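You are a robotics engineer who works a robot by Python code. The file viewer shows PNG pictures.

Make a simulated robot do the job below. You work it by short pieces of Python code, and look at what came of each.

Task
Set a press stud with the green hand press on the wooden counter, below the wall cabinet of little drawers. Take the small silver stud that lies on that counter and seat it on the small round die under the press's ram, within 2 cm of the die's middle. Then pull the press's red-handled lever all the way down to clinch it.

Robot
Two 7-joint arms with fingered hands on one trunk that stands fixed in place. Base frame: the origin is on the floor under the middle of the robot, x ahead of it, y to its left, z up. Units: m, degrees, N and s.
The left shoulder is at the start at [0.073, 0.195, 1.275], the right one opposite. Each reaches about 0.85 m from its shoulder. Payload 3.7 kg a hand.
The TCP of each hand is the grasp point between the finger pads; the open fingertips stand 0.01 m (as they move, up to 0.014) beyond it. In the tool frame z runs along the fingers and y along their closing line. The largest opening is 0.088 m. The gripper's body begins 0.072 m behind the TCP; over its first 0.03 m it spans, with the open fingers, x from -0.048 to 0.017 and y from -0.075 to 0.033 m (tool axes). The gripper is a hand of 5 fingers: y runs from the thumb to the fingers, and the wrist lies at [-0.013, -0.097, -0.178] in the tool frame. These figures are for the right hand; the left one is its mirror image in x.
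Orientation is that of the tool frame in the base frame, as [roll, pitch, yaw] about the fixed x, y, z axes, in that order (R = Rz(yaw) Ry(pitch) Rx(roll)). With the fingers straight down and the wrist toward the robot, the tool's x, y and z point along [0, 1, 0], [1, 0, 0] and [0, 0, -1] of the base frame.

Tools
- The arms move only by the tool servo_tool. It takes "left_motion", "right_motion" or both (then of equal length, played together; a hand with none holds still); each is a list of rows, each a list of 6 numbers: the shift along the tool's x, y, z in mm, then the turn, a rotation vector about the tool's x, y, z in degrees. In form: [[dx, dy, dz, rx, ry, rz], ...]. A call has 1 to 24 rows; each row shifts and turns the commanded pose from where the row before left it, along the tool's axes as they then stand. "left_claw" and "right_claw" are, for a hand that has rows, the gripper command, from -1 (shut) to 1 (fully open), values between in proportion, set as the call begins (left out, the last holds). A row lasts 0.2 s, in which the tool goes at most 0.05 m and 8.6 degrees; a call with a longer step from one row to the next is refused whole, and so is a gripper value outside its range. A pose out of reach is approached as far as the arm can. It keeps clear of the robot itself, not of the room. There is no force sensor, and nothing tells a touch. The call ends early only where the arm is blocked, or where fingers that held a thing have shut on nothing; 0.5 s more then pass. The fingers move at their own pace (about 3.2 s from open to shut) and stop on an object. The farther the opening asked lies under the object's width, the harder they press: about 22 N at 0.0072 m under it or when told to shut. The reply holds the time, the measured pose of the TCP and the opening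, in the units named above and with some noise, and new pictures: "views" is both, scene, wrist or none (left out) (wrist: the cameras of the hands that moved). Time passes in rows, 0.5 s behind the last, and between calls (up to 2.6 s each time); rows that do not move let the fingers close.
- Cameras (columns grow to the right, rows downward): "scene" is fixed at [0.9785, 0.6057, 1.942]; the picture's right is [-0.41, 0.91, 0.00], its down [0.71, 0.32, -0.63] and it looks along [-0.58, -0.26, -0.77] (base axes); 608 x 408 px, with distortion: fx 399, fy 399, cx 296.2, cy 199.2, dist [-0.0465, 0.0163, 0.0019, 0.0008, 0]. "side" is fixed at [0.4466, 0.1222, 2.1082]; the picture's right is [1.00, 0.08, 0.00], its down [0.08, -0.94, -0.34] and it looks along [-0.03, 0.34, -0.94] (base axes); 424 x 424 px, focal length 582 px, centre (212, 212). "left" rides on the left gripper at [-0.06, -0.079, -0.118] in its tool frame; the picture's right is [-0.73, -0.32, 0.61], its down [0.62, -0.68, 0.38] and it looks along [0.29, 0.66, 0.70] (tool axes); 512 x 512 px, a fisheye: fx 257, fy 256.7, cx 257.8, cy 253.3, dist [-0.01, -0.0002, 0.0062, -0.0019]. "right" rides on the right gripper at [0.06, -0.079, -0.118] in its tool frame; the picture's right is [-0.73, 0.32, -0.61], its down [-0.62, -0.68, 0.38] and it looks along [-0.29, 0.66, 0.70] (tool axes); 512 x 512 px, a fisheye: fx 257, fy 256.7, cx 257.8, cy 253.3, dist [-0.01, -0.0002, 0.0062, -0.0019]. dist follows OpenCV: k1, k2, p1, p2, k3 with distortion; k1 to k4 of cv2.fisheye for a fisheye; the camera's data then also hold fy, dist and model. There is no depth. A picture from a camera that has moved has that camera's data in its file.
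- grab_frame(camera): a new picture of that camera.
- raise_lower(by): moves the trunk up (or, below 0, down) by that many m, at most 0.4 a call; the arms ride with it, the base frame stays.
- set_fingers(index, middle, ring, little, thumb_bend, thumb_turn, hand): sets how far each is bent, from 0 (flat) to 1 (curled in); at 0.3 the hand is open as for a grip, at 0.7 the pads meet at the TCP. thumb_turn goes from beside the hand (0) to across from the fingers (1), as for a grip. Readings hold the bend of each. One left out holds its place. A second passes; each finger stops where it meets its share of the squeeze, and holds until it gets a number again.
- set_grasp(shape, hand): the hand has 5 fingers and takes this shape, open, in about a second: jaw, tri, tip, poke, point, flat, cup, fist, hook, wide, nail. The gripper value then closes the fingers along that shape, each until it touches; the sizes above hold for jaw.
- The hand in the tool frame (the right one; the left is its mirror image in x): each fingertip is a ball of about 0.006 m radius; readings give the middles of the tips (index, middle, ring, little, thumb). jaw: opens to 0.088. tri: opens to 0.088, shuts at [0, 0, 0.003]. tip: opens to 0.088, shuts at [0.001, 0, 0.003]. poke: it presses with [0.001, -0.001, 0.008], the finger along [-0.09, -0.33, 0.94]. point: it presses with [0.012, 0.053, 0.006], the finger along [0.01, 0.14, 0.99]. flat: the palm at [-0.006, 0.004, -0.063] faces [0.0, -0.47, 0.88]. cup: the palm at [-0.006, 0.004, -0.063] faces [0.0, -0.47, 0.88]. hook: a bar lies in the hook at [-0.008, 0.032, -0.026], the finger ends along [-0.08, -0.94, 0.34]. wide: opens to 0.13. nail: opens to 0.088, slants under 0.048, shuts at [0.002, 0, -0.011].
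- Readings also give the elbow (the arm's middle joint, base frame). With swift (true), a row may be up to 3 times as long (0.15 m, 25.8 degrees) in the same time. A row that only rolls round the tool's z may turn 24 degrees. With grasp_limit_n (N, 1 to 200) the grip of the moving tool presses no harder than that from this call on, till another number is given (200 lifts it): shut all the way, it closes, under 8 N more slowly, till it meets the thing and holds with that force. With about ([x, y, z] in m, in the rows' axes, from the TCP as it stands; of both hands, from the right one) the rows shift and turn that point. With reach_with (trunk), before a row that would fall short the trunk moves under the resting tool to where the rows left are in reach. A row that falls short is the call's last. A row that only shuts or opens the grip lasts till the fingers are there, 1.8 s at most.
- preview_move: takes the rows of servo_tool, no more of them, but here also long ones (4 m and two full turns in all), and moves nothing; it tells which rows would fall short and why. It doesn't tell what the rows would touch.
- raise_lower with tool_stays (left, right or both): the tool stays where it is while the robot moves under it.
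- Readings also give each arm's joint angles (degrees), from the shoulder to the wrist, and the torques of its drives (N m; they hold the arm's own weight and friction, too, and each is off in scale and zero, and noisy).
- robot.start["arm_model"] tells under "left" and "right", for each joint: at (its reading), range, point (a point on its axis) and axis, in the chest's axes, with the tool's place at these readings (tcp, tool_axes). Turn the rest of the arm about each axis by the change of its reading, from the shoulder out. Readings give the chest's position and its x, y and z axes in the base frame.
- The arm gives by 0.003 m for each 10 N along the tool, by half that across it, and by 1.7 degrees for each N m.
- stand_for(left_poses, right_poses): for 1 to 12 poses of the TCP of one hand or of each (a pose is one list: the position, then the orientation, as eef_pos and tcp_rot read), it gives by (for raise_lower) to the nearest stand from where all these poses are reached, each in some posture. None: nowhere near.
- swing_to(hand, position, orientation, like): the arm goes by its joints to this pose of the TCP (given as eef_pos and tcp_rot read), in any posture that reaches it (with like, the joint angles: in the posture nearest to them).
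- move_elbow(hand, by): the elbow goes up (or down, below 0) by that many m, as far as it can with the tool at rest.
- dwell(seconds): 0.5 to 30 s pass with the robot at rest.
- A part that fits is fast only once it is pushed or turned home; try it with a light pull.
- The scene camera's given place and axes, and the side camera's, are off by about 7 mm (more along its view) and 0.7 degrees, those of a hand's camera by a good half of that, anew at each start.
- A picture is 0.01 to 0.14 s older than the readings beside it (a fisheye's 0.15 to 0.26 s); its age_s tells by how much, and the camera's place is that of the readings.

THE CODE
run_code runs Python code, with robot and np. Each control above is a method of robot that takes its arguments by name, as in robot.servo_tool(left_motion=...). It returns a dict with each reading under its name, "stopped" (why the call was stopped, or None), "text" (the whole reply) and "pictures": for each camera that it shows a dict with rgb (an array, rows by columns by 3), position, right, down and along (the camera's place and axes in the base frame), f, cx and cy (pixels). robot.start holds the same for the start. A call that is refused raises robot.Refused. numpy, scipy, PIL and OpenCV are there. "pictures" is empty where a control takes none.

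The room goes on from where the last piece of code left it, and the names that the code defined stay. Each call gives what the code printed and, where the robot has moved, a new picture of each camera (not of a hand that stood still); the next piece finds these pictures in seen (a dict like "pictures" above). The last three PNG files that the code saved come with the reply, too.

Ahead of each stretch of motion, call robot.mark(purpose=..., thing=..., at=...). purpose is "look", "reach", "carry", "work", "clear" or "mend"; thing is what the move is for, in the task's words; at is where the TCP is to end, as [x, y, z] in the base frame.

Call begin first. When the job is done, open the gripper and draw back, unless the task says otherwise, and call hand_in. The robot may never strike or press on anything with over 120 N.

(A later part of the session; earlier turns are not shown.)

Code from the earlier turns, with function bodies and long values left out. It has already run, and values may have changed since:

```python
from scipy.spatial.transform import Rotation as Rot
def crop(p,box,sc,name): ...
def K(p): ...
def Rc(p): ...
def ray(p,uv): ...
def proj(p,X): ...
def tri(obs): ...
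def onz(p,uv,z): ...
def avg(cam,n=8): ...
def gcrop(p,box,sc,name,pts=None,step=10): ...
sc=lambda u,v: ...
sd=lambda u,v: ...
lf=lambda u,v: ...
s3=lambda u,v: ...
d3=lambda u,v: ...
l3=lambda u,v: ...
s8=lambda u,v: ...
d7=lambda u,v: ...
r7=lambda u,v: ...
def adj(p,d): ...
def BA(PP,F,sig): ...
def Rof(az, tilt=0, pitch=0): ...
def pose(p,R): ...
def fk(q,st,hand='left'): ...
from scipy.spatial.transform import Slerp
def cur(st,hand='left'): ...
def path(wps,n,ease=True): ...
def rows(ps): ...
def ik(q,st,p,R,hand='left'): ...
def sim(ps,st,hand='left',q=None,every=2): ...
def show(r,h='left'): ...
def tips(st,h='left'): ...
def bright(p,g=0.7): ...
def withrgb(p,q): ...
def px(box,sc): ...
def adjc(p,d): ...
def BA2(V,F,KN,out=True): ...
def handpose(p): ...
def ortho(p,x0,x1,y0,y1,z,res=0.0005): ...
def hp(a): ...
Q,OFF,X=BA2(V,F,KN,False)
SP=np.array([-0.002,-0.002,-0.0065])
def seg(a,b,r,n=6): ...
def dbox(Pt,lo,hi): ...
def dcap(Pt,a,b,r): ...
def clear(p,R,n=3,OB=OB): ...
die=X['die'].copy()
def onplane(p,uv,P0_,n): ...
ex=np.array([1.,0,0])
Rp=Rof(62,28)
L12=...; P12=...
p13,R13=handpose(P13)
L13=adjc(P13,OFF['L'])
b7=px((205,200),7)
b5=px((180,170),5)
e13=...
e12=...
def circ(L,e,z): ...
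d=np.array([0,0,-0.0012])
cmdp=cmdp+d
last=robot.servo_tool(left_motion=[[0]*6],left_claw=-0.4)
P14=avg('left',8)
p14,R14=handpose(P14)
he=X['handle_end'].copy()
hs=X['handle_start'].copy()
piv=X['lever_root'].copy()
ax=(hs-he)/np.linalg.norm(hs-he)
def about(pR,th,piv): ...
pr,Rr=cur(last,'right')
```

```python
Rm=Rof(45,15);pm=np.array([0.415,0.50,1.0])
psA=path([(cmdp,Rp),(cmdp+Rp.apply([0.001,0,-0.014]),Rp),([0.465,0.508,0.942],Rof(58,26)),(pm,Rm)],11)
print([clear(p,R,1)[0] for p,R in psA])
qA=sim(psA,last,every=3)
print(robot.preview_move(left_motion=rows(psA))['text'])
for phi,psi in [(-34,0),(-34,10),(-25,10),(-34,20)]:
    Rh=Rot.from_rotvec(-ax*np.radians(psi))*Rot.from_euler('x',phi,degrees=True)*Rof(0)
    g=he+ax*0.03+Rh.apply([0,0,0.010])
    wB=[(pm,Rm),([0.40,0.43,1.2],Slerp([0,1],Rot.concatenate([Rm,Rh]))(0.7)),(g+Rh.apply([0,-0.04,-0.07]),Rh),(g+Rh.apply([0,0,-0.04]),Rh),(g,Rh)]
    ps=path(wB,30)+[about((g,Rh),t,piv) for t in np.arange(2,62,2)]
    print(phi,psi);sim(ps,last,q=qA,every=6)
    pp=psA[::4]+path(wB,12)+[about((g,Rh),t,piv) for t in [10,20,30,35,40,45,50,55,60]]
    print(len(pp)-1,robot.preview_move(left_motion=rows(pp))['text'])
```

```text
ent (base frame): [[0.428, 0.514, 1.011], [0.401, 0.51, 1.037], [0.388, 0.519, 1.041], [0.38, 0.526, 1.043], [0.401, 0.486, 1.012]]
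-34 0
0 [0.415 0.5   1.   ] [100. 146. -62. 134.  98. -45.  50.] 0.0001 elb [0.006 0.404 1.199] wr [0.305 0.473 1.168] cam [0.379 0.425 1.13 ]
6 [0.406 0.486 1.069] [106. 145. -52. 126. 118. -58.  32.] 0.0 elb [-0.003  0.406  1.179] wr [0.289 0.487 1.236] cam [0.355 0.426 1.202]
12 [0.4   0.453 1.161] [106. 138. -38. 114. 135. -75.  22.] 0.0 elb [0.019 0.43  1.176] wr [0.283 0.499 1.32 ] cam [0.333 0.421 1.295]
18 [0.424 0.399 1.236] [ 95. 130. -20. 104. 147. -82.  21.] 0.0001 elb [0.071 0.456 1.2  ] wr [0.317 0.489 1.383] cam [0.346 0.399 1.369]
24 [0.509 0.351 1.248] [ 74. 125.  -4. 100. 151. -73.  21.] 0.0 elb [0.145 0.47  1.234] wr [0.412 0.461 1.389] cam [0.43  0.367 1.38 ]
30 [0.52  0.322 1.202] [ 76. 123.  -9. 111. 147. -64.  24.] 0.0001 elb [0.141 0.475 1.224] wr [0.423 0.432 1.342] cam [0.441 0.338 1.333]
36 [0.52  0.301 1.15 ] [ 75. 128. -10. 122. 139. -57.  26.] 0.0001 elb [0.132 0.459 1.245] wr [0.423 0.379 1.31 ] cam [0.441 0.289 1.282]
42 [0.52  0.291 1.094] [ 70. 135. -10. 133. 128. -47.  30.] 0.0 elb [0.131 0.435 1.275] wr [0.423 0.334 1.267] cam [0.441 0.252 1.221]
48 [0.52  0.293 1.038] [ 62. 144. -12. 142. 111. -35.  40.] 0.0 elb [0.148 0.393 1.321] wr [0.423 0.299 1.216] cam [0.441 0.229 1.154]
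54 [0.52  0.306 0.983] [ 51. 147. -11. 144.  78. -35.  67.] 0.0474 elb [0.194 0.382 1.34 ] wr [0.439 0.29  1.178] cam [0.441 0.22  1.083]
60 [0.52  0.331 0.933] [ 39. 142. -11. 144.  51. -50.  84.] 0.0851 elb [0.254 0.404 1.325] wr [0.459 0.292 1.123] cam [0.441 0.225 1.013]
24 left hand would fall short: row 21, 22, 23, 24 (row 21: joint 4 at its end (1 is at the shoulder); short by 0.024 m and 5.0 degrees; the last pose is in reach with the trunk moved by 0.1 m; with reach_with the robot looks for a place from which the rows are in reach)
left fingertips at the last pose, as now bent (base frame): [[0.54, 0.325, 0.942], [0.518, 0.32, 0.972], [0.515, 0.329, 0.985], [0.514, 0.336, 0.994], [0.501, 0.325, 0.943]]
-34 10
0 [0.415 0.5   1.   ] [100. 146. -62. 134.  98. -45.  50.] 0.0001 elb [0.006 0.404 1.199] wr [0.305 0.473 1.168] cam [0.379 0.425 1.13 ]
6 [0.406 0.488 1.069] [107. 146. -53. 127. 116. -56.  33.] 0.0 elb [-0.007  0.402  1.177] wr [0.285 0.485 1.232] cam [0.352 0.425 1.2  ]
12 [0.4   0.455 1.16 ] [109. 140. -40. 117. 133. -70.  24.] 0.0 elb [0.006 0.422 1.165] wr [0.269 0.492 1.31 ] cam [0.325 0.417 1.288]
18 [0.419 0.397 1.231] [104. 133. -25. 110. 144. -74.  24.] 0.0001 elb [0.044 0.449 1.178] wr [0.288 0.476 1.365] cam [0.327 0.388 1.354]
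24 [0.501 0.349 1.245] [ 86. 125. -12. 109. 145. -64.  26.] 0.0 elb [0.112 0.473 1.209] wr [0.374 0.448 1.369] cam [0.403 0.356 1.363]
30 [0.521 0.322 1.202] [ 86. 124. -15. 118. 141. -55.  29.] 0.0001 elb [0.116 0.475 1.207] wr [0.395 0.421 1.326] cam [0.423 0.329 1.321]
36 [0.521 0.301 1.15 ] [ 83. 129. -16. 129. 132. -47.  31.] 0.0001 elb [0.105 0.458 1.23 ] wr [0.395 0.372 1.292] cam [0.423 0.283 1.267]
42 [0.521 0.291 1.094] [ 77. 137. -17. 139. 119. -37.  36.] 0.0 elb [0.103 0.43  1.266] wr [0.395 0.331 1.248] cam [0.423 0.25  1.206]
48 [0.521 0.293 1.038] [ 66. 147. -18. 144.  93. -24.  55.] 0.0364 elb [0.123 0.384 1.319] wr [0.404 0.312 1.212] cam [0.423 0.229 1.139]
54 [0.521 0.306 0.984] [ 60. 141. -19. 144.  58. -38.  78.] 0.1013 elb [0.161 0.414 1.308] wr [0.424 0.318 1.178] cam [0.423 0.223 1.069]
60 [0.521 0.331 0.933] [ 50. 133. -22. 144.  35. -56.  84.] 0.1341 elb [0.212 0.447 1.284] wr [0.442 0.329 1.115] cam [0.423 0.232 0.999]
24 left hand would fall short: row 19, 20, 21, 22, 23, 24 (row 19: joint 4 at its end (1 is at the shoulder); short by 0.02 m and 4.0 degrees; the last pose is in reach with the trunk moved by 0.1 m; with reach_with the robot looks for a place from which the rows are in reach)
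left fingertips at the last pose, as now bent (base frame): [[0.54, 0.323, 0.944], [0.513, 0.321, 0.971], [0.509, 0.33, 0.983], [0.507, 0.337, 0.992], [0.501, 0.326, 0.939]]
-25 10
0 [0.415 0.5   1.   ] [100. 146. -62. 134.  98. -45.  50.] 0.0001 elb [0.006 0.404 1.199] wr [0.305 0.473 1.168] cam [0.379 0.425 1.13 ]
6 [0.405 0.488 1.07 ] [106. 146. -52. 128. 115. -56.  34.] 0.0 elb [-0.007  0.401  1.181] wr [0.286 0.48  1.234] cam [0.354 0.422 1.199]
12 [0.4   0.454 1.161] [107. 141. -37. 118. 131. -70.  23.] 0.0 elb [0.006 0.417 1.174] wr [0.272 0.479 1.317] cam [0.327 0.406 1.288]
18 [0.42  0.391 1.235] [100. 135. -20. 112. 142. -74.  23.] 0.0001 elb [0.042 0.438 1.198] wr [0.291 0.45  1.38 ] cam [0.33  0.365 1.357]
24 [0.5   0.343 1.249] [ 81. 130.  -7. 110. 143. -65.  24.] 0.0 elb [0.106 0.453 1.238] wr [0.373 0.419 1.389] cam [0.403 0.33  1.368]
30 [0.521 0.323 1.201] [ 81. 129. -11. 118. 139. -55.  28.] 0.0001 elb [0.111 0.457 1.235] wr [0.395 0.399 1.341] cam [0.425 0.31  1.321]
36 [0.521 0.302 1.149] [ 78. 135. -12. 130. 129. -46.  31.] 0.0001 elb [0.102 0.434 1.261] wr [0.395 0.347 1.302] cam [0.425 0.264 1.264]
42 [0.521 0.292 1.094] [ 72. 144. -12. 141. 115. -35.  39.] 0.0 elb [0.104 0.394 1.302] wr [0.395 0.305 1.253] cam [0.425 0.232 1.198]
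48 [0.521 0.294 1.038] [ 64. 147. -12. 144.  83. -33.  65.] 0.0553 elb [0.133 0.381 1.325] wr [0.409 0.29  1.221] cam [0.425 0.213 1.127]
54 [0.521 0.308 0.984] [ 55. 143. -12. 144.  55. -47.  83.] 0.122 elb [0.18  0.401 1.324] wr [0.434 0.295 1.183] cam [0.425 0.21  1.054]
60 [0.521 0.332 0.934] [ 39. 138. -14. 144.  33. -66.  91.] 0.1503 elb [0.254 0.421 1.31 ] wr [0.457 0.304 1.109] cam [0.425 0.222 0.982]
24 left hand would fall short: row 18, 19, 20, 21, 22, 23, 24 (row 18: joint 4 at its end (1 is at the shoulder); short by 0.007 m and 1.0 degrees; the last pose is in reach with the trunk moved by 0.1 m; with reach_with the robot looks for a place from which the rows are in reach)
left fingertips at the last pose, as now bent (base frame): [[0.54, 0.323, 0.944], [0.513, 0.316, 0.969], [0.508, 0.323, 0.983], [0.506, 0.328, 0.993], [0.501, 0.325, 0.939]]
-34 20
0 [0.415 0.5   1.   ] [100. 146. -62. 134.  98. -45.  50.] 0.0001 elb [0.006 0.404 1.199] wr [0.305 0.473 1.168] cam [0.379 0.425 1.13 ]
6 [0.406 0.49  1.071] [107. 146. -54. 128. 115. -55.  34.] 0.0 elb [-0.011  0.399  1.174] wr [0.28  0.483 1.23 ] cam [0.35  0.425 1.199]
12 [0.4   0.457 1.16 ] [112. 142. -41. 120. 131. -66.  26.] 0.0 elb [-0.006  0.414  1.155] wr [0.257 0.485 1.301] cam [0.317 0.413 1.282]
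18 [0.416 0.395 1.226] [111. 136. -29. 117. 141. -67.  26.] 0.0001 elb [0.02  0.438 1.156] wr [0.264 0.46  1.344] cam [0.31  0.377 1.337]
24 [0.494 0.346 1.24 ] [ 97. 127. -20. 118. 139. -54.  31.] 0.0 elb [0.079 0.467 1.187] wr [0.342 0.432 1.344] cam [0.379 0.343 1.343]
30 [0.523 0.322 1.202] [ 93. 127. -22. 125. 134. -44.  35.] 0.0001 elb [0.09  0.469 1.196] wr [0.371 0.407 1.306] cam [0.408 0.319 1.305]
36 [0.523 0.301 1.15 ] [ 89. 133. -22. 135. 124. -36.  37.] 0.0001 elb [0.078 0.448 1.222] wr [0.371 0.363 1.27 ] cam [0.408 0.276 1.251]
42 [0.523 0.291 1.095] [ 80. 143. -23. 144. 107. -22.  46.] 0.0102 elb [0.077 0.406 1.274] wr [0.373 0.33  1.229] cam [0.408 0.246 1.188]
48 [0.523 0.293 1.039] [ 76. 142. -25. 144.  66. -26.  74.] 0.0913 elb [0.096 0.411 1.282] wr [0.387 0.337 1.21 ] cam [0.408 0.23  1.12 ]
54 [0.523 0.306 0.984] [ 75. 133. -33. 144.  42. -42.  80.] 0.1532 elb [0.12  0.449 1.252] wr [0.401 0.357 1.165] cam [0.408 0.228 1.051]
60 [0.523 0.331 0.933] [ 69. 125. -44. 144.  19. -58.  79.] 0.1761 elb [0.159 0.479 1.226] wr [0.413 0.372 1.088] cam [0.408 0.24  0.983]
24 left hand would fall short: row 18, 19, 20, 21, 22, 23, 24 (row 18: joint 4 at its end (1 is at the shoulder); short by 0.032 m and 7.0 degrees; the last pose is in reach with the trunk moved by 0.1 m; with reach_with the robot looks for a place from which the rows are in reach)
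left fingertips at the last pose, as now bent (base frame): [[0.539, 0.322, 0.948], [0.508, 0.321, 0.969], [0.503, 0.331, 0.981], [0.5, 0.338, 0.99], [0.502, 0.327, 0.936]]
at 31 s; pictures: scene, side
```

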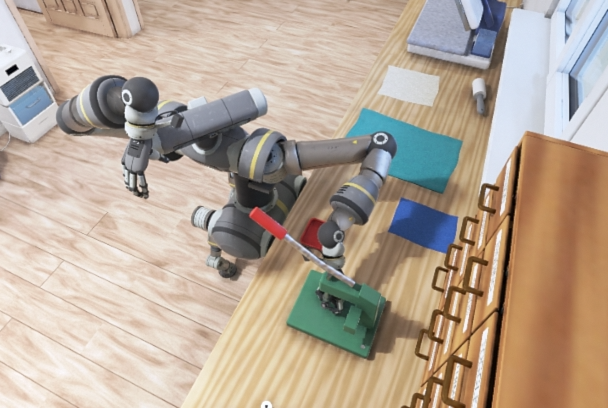

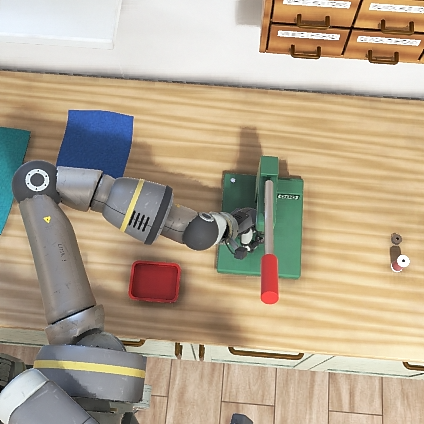

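```python
Rm=Rof(30,28);pm=np.array([0.415,0.485,1.01])
psA=path([(cmdp,Rp),(cmdp+Rp.apply([0.001,0,-0.014]),Rp),([0.468,0.498,0.945],Rof(56,28)),(pm,Rm)],12)
print([clear(p,R,1)[0] for p,R in psA])
pv=robot.preview_move(left_motion=rows(psA))['text'];print(pv)
Rh=Rof(0,34);g=he+ax*0.03+Rh.apply([0,0,0.010])
if pv.startswith('every row'):
    robot.mark(purpose="clear",thing="small silver stud",at=pm.tolist())
    last=robot.servo_tool(left_motion=rows(psA));show(last);cmdp=pm.copy()
    P15=avg('left',6);D15=avg('side',10);S15=avg('scene',10)
    gcrop(bright(P15),(200,150,420,370),4,'a.png',step=20)
    gcrop(D15,(235,170,310,260),10,'b.png')
    gcrop(S15,(300,260,370,335),12,'c.png')
```

```text
[(8, 'palm', 'ramtip'), (13, 'palm', 'ram'), (11, 'index', 'ramtip'), (9, 'index', 'ramtip'), (16, 'index', 'ramtip'), (22, 'index', 'col'), (26, 'index', 'head'), (25, 'index', 'head'), (29, 'index', 'head'), (34, 'index', 'head'), (39, 'index', 'head'), (42, 'index', 'head'), (44, 'index', 'head')]
every row is in reach
left fingertips at the last pose, as now bent (base frame): [[0.43, 0.497, 1.021], [0.4, 0.505, 1.042], [0.39, 0.517, 1.043], [0.383, 0.526, 1.042], [0.396, 0.478, 1.022]]
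stopped None t 34.3
eef_pos [0.415, 0.4838, 1.0095]
tcp_rot [-179.8, 27.8, 120.1]
gripper_width 0.0266
bend [0.7, 0.93, 0.95, 0.96, 0.5, 1.0]
fingertips [[-0.0023, 0.019, -0.0108], [0.0075, -0.0032, -0.0402], [0.0212, -0.0064, -0.0465], [0.0317, -0.007, -0.0521], [-0.0019, -0.02, -0.0121]]
joint angles [114.6, 142.3, -68.4, 126.8, 119.7, -50.9, 22.5]
joint torques [-5.41, 2.57, 6.66, -0.75, 0.02, 0.51, 0.14]
elbow [-0.0075, 0.4222, 1.1309]
chest [0.2145, -0.0, 1.077]
[]
at 34 s; pictures: scene, left, side, a.png, b.png, c.png
```

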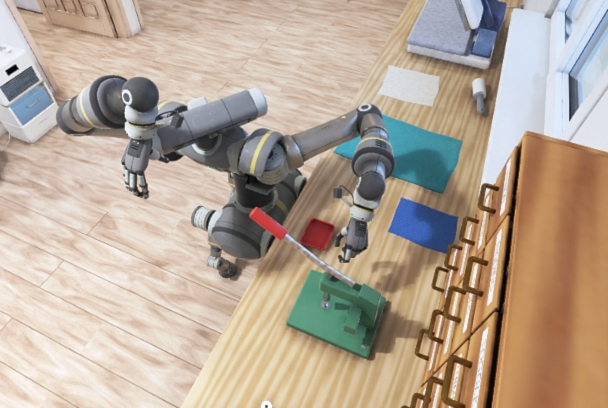

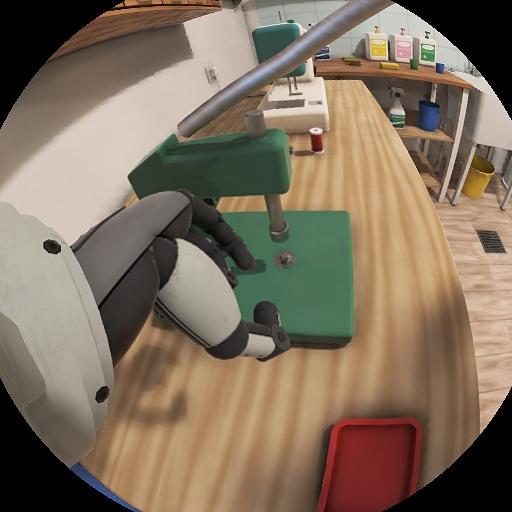

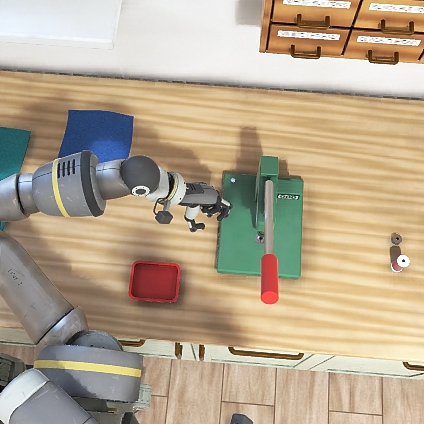

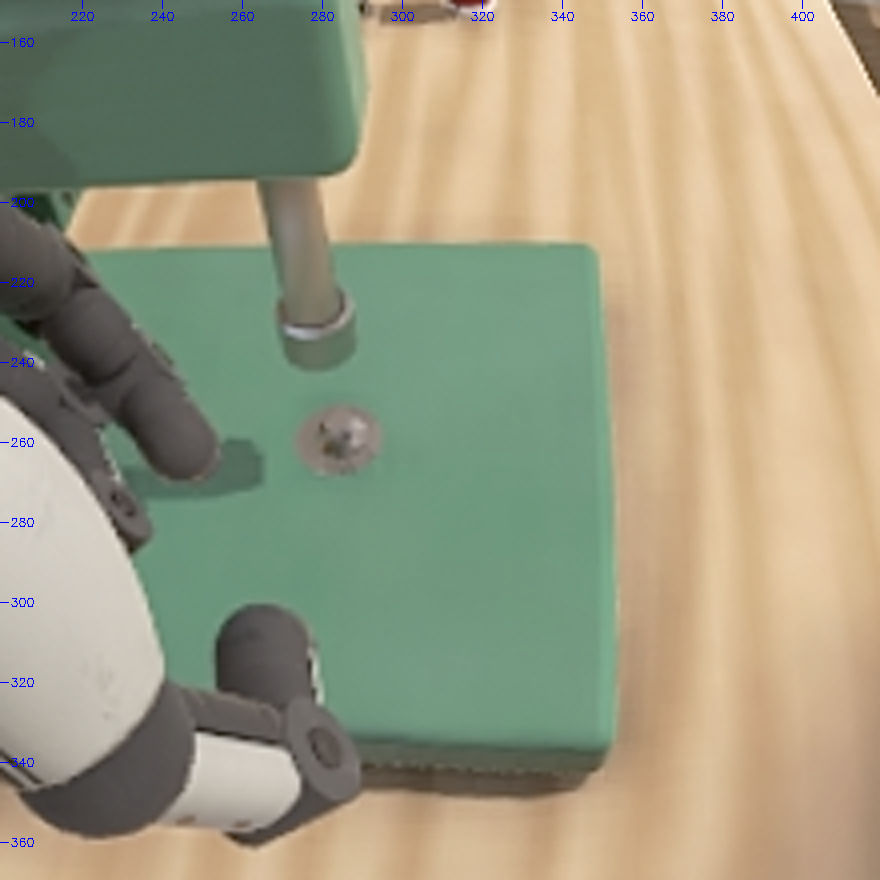

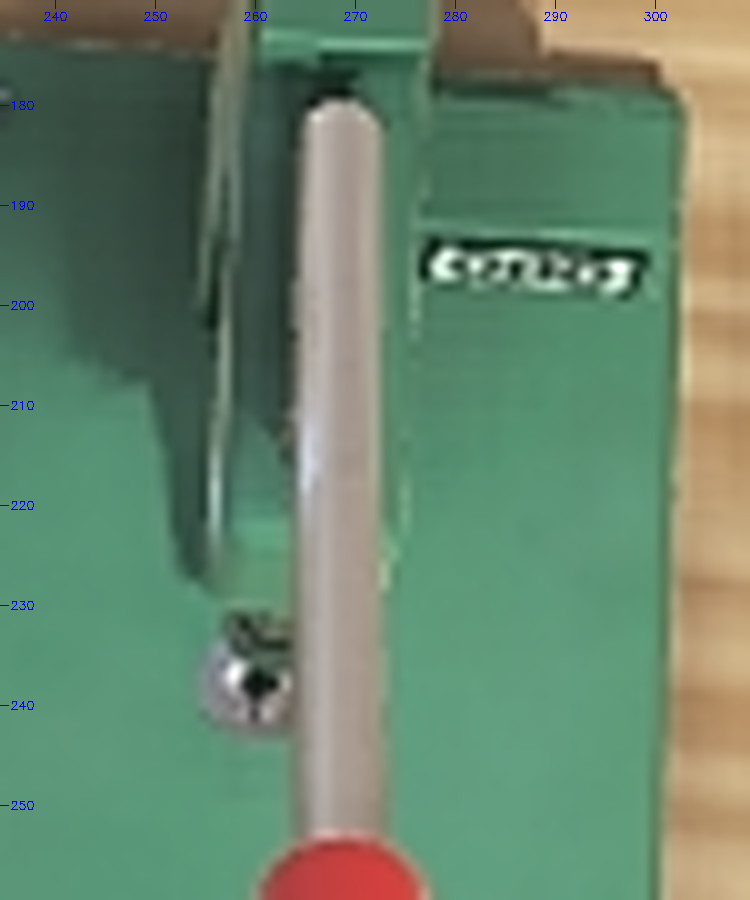

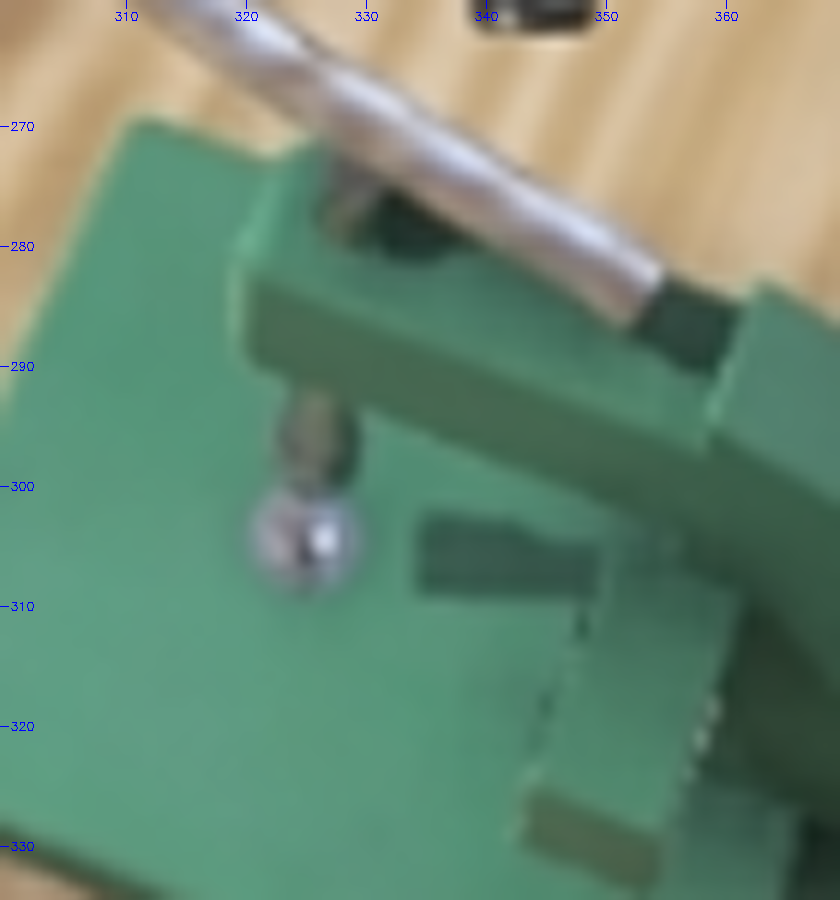

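```python
print(robot.stand_for(left_poses=[pose(*about((g,Rh),t,piv)) for t in [0,20,40,60]])['text'])
L15=adjc(P15,OFF['L']);print('root',onplane(L15,(182,130),piv,ex),'ramtop',onplane(L15,(254,112),piv,ex))
robot.mark(purpose="reach",thing="red-handled lever",at=g.tolist())
last=robot.raise_lower(by=0.2);show(last);print(last['right_eef_pos'])
last=robot.set_grasp(shape='jaw',hand='left');show(last)
P16=avg('left',6);p16,R16=handpose(P16);L16=adjc(P16,OFF['L']);print(p16)
gcrop(P16,(100,100,512,420),3,'a.png',step=20,pts=proj(L16,[he,hs,piv,die]))
```

```text
by: 0.1
root [0.5196 0.558  1.0775] ramtop [0.5196 0.4957 1.082 ]
stopped None t 37.3
eef_pos [0.4171, 0.4859, 1.2077]
tcp_rot [179.8, 28.1, 119.9]
gripper_width 0.0266
bend [0.7, 0.93, 0.95, 0.96, 0.5, 1.0]
fingertips [[-0.0023, 0.019, -0.0108], [0.0075, -0.0032, -0.0402], [0.0212, -0.0064, -0.0465], [0.0317, -0.007, -0.0521], [-0.0019, -0.02, -0.0121]]
joint angles [65.0, 115.6, -56.3, 115.1, 102.5, -45.4, 43.3]
joint torques [2.63, 8.11, 7.65, -0.47, 0.0, 0.36, 0.0]
elbow [-0.0239, 0.5049, 1.3495]
chest [0.0555, -0.0001, 1.2758]
[]
[0.5401, 0.0544, 1.4458]
stopped None t 38.2
eef_pos [0.4168, 0.4836, 1.2091]
tcp_rot [180.0, 28.1, 120.0]
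gripper_width 0.08
bend [0.31, 0.33, 0.35, 0.42, 0.34, 0.97]
fingertips [[-0.0048, 0.0486, 0.002], [0.0091, 0.0462, 0.0048], [0.0237, 0.0437, 0.0014], [0.0354, 0.0404, -0.0119], [-0.0015, -0.0499, 0.0017]]
joint angles [65.1, 115.6, -56.2, 115.0, 102.6, -45.7, 43.3]
joint torques [2.34, 7.21, 7.85, -0.86, -0.06, 0.55, 0.01]
elbow [-0.021, 0.5066, 1.3496]
chest [0.0546, -0.0005, 1.2763]
[]
[0.4171 0.4852 1.2109]
at 38 s; pictures: scene, right, left, side, a.png
```

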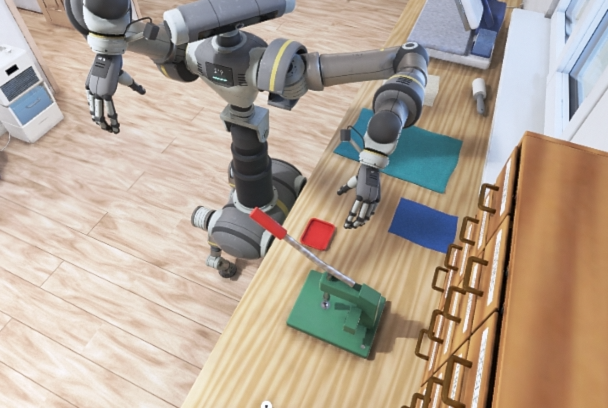

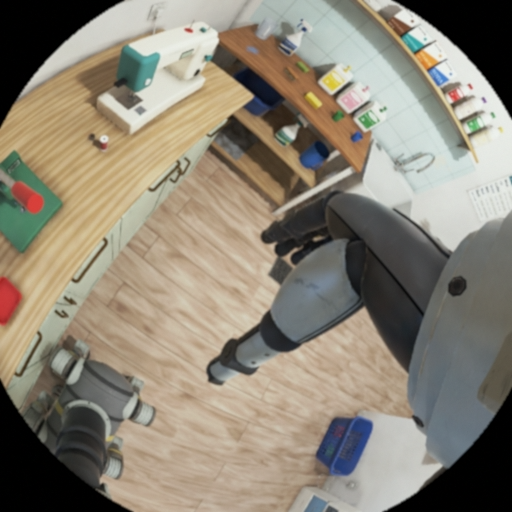

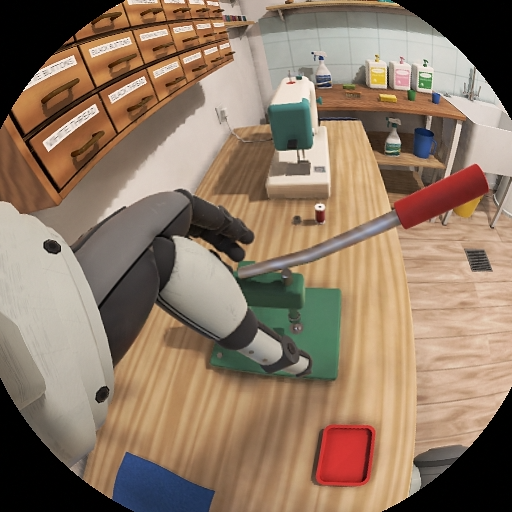

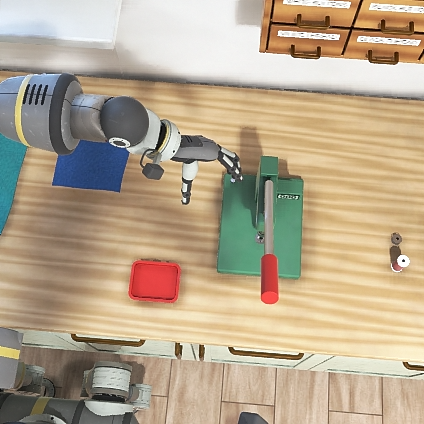

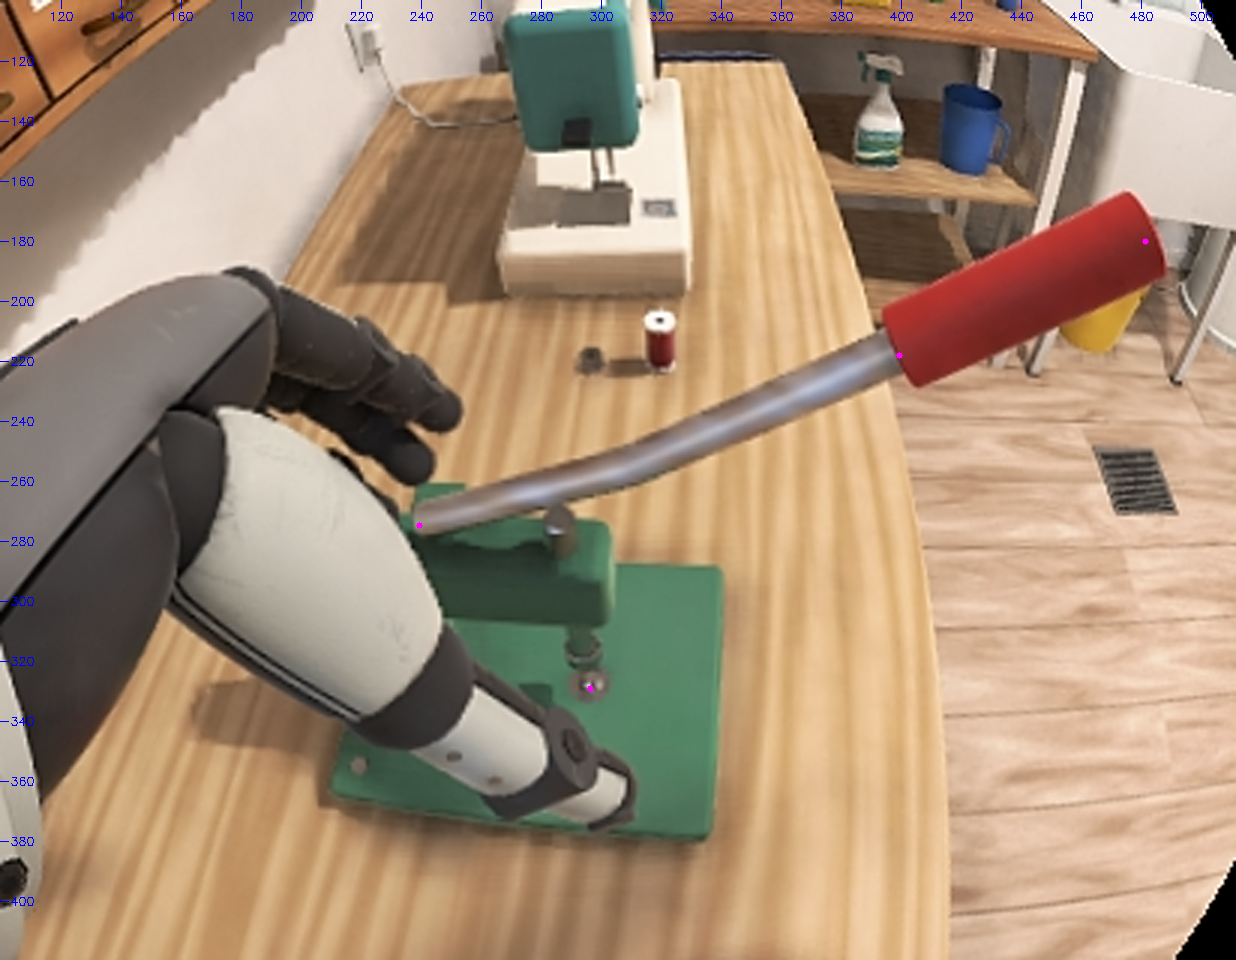

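```python
piv=np.array([0.5196,0.5585,1.0765])
g=he+ax*0.032+Rh.apply([0,0,0.013])
cmdp=np.array([0.416,0.485,1.210])
ps=path([(cmdp,Rm),([0.492,0.405,1.24],Rof(10,32)),(g+Rh.apply([0,0,-0.045]),Rh),(g,Rh)],13)
pv=robot.preview_move(left_motion=rows(ps+[about((g,Rh),t,piv) for t in range(6,66,6)]))['text'];print(pv)
if pv.startswith('every row'):
    robot.mark(purpose="reach",thing="red-handled lever",at=g.tolist())
    last=robot.servo_tool(left_motion=rows(ps),left_claw=0.5,grasp_limit_n=30);show(last);stF=last
    P17=avg('left',6);p17,R17=handpose(P17);print(p17,g)
    gcrop(bright(P17),(150,150,400,400),4,'a.png',step=20,pts=proj(adjc(P17,OFF['L']),[he,hs]))
    gcrop(avg('side',4),(200,210,330,320),7,'b.png')
    gcrop(avg('scene',4),(220,160,340,270),7,'c.png')
```

```text
every row is in reach
left fingertips at the last pose, as now bent (base frame): [[0.57, 0.331, 0.928], [0.567, 0.345, 0.932], [0.566, 0.356, 0.941], [0.562, 0.361, 0.96], [0.47, 0.335, 0.93]]
stopped None t 41.4
eef_pos [0.5179, 0.3208, 1.1967]
tcp_rot [179.7, 34.0, 90.1]
gripper_width 0.0653
bend [0.4, 0.4, 0.4, 0.42, 0.4, 0.99]
fingertips [[-0.005, 0.0397, 0.003], [0.0086, 0.0392, 0.0027], [0.023, 0.0397, -0.0002], [0.0354, 0.0404, -0.0119], [-0.0004, -0.0399, 0.0021]]
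joint angles [61.9, 82.8, -43.5, 108.2, 101.8, -57.0, 33.7]
joint torques [8.88, 6.85, 7.49, 0.88, 0.09, 0.53, 0.01]
elbow [0.1374, 0.5231, 1.2608]
chest [0.0543, -0.0005, 1.2764]
[]
[0.5192 0.3201 1.1967] [0.5196 0.3216 1.1982]
at 41 s; pictures: scene, left, side, a.png, b.png, c.png
```

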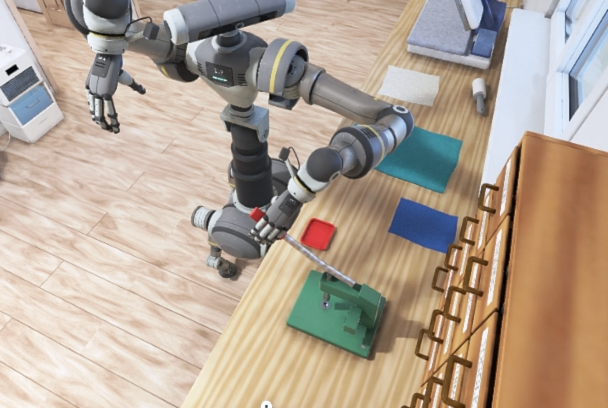

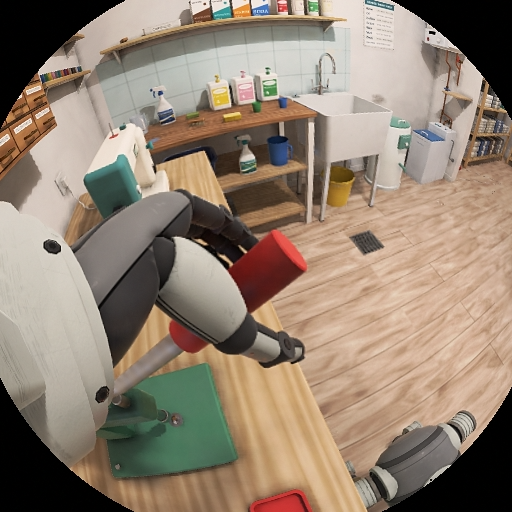

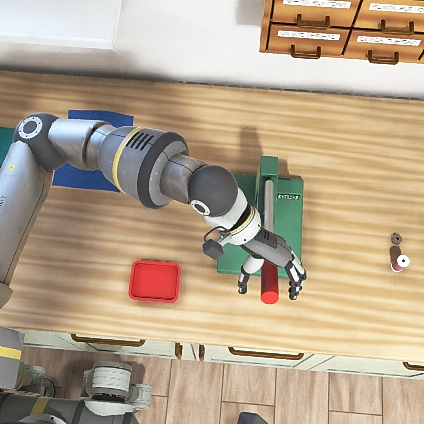

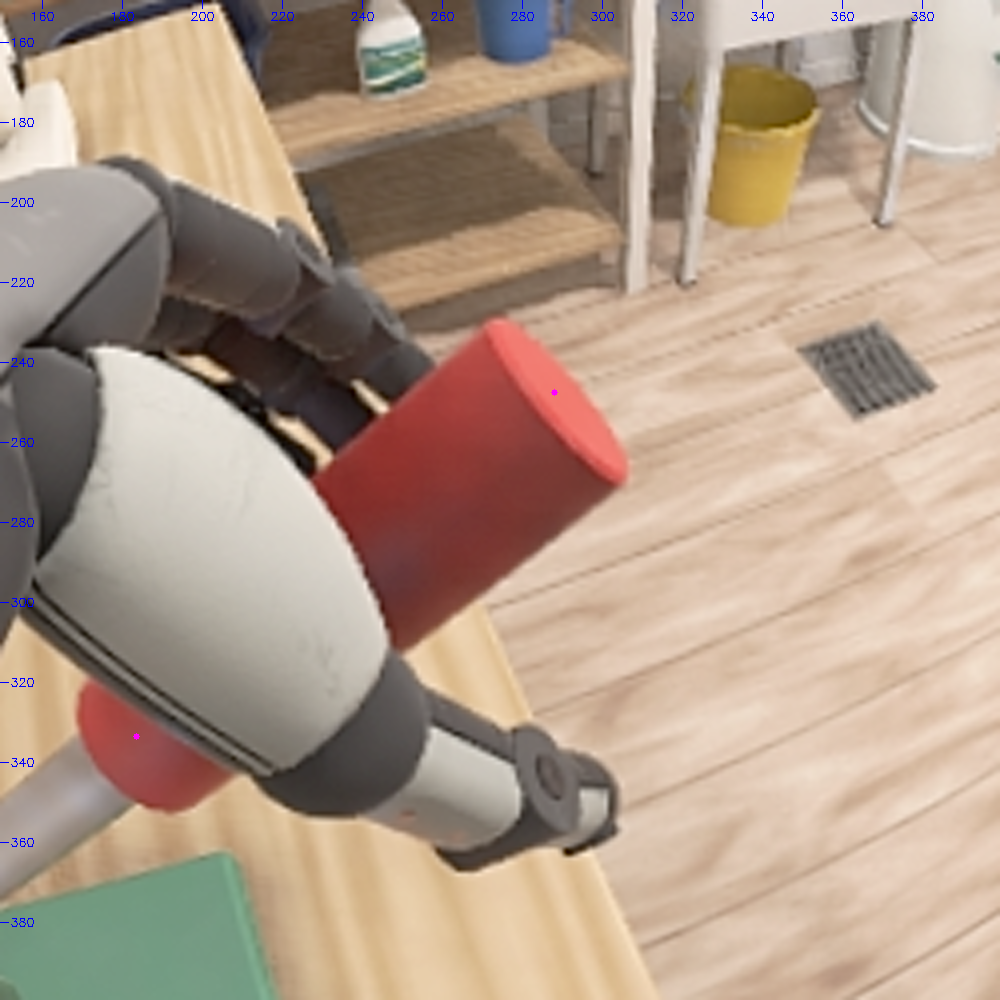

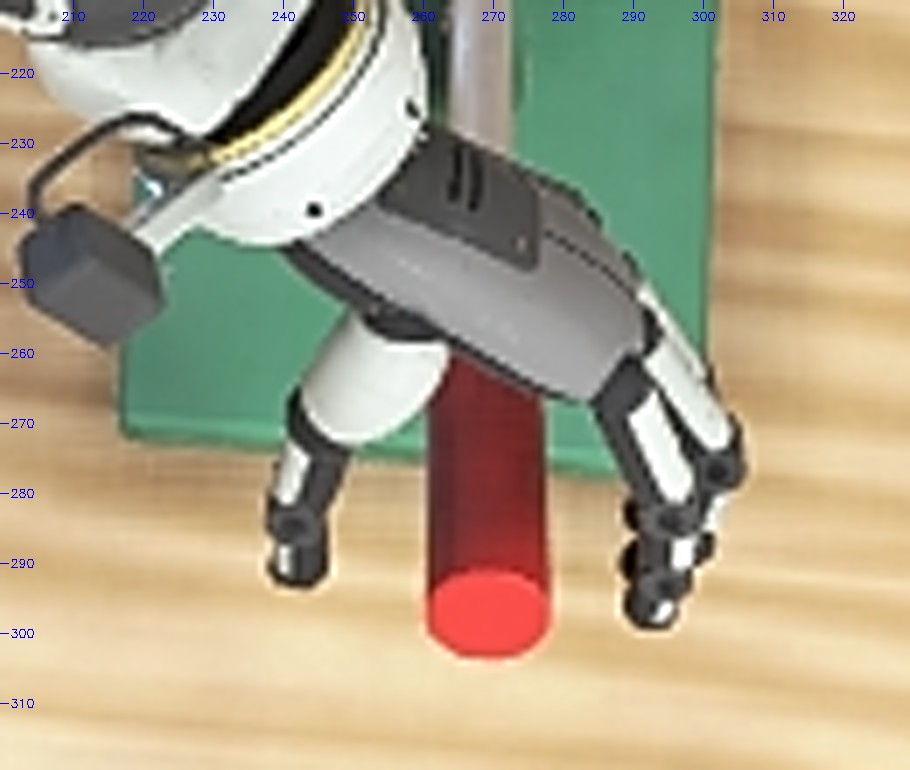

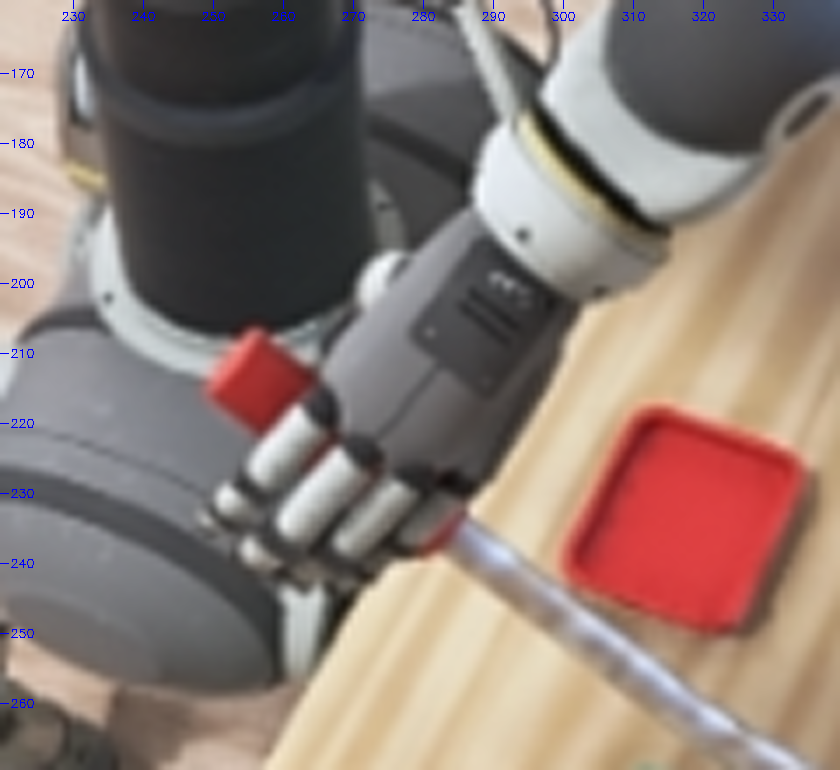

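```python
g=g+[0.001,0,0]
last=robot.servo_tool(left_motion=[[0,1,0,0,0,0]]+[[0]*6]*6,left_claw=-1,grasp_limit_n=30);show(last);stG=last
PG=avg('left',4)
def force(st,ref):
    a,B,pts,axs=fk(st['left_joint angles'],st);J=np.cross(axs,a-pts)
    dt=np.array(st['left_joint torques'])-np.array(ref['left_joint torques']);w=np.array([1,1,1,1.5,3,3,3])
    return np.linalg.lstsq(J*w[:,None],dt*w,rcond=None)[0]
print('F',force(last,stF))
def pull(t0,t1,n):
    global last
    u=np.linspace(0,1,n+1);u=0.5*u+0.5*(3*u**2-2*u**3)
    ps=[about((g,Rh),t0+(t1-t0)*x,piv) for x in u]
    robot.mark(purpose="work",thing="red-handled lever",at=ps[-1][0].tolist())
    last=robot.servo_tool(left_motion=rows(ps));show(last)
    Pn=avg('left',6);pn,Rn=handpose(Pn)
    print('err tool mm',ps[-1][1].inv().apply(pn-ps[-1][0])*1000,'F tool',Rn.inv().apply(force(last,stF)))
    Dn=avg('side',8);Sn=avg('scene',8)
    pts=[about((x,Rh),t1,piv)[0] for x in (he,hs,piv)]
    gcrop(bright(Pn),(20,190,330,500),3,'a.png',step=20,pts=proj(adjc(Pn,OFF['L']),pts))
    gcrop(Dn,(210,160,330,340),6,'b.png',pts=proj(Q['side'],pts))
    gcrop(Sn,(220,190,390,340),6,'c.png',pts=proj(Q['scene'],pts))
    return Pn,Dn,Sn
if last['left_gripper_width']>0.01:
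    A1=pull(0,24,12)
```

```text
stopped None t 45.4
eef_pos [0.5194, 0.3184, 1.1949]
tcp_rot [179.9, 34.1, 89.8]
gripper_width 0.008
bend [0.7, 0.71, 0.7, 0.63, 0.65, 1.0]
fingertips [[-0.0006, 0.0073, 0.0019], [0.0092, 0.0028, 0.0022], [0.0231, 0.0077, 0.0002], [0.0357, 0.0162, -0.01], [0.0002, -0.009, 0.0017]]
joint angles [61.7, 82.6, -43.6, 108.2, 102.0, -56.8, 33.4]
joint torques [11.53, 8.9, 9.93, -1.34, -0.64, 1.15, 0.25]
elbow [0.1383, 0.5241, 1.2573]
chest [0.0543, -0.001, 1.2763]
[]
F [1.9294 5.1782 4.973 ]
at 45 s; pictures: scene, left, side
```

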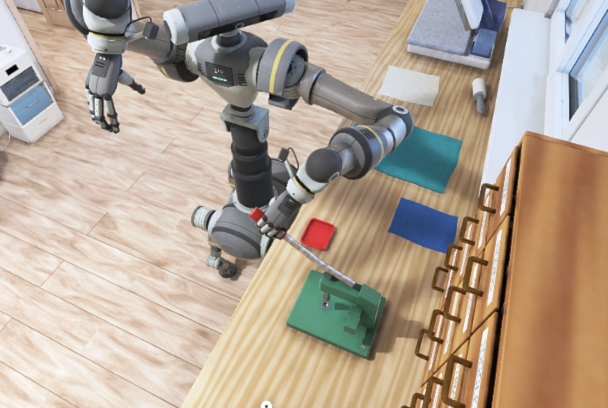

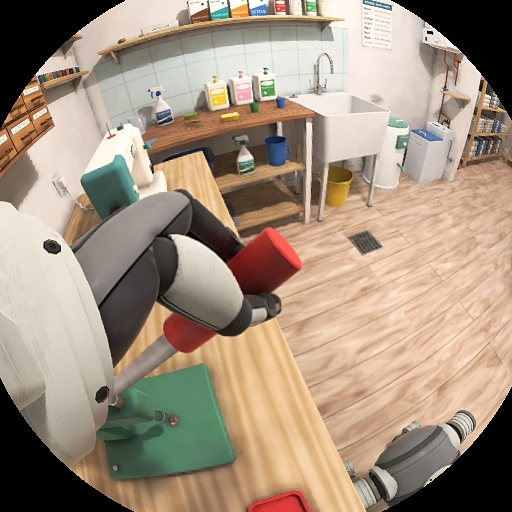

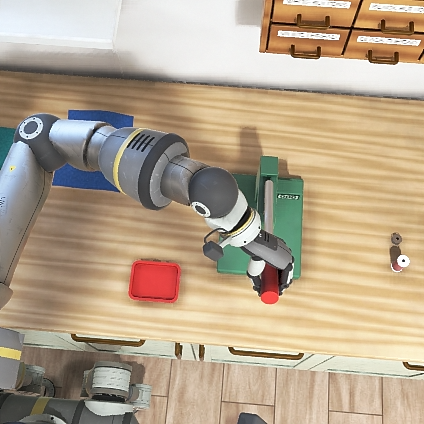

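```python
A1=pull(0,24,12)
```

```text
stopped stopped in row 9 (left hand): the held thing left the tool; the commanded pose is now the measured one t 47.5
eef_pos [0.5207, 0.2967, 1.1181]
tcp_rot [179.6, 15.4, 90.3]
gripper_width 0.0014
bend [0.7, 0.73, 0.71, 0.68, 0.7, 1.0]
fingertips [[-0.0039, 0.006, 0.0036], [0.0078, -0.001, 0.0006], [0.0227, 0.0037, -0.0024], [0.0367, 0.0097, -0.0099], [-0.0008, 0.0004, -0.0014]]
joint angles [59.9, 77.3, -48.9, 117.4, 73.7, -61.6, 44.9]
joint torques [8.56, 6.27, 6.57, 1.08, -0.26, 0.26, 0.07]
elbow [0.1635, 0.5128, 1.2384]
chest [0.0529, 0.0003, 1.2754]
['stopped in row 9 (left hand): the held thing left the tool; the commanded pose is now the measured one']
err tool mm [ -1.5014  -0.5818 -28.1979] F tool [0.5263 0.8376 1.9121]
at 48 s; pictures: scene, left, side, a.png, b.png, c.png
```

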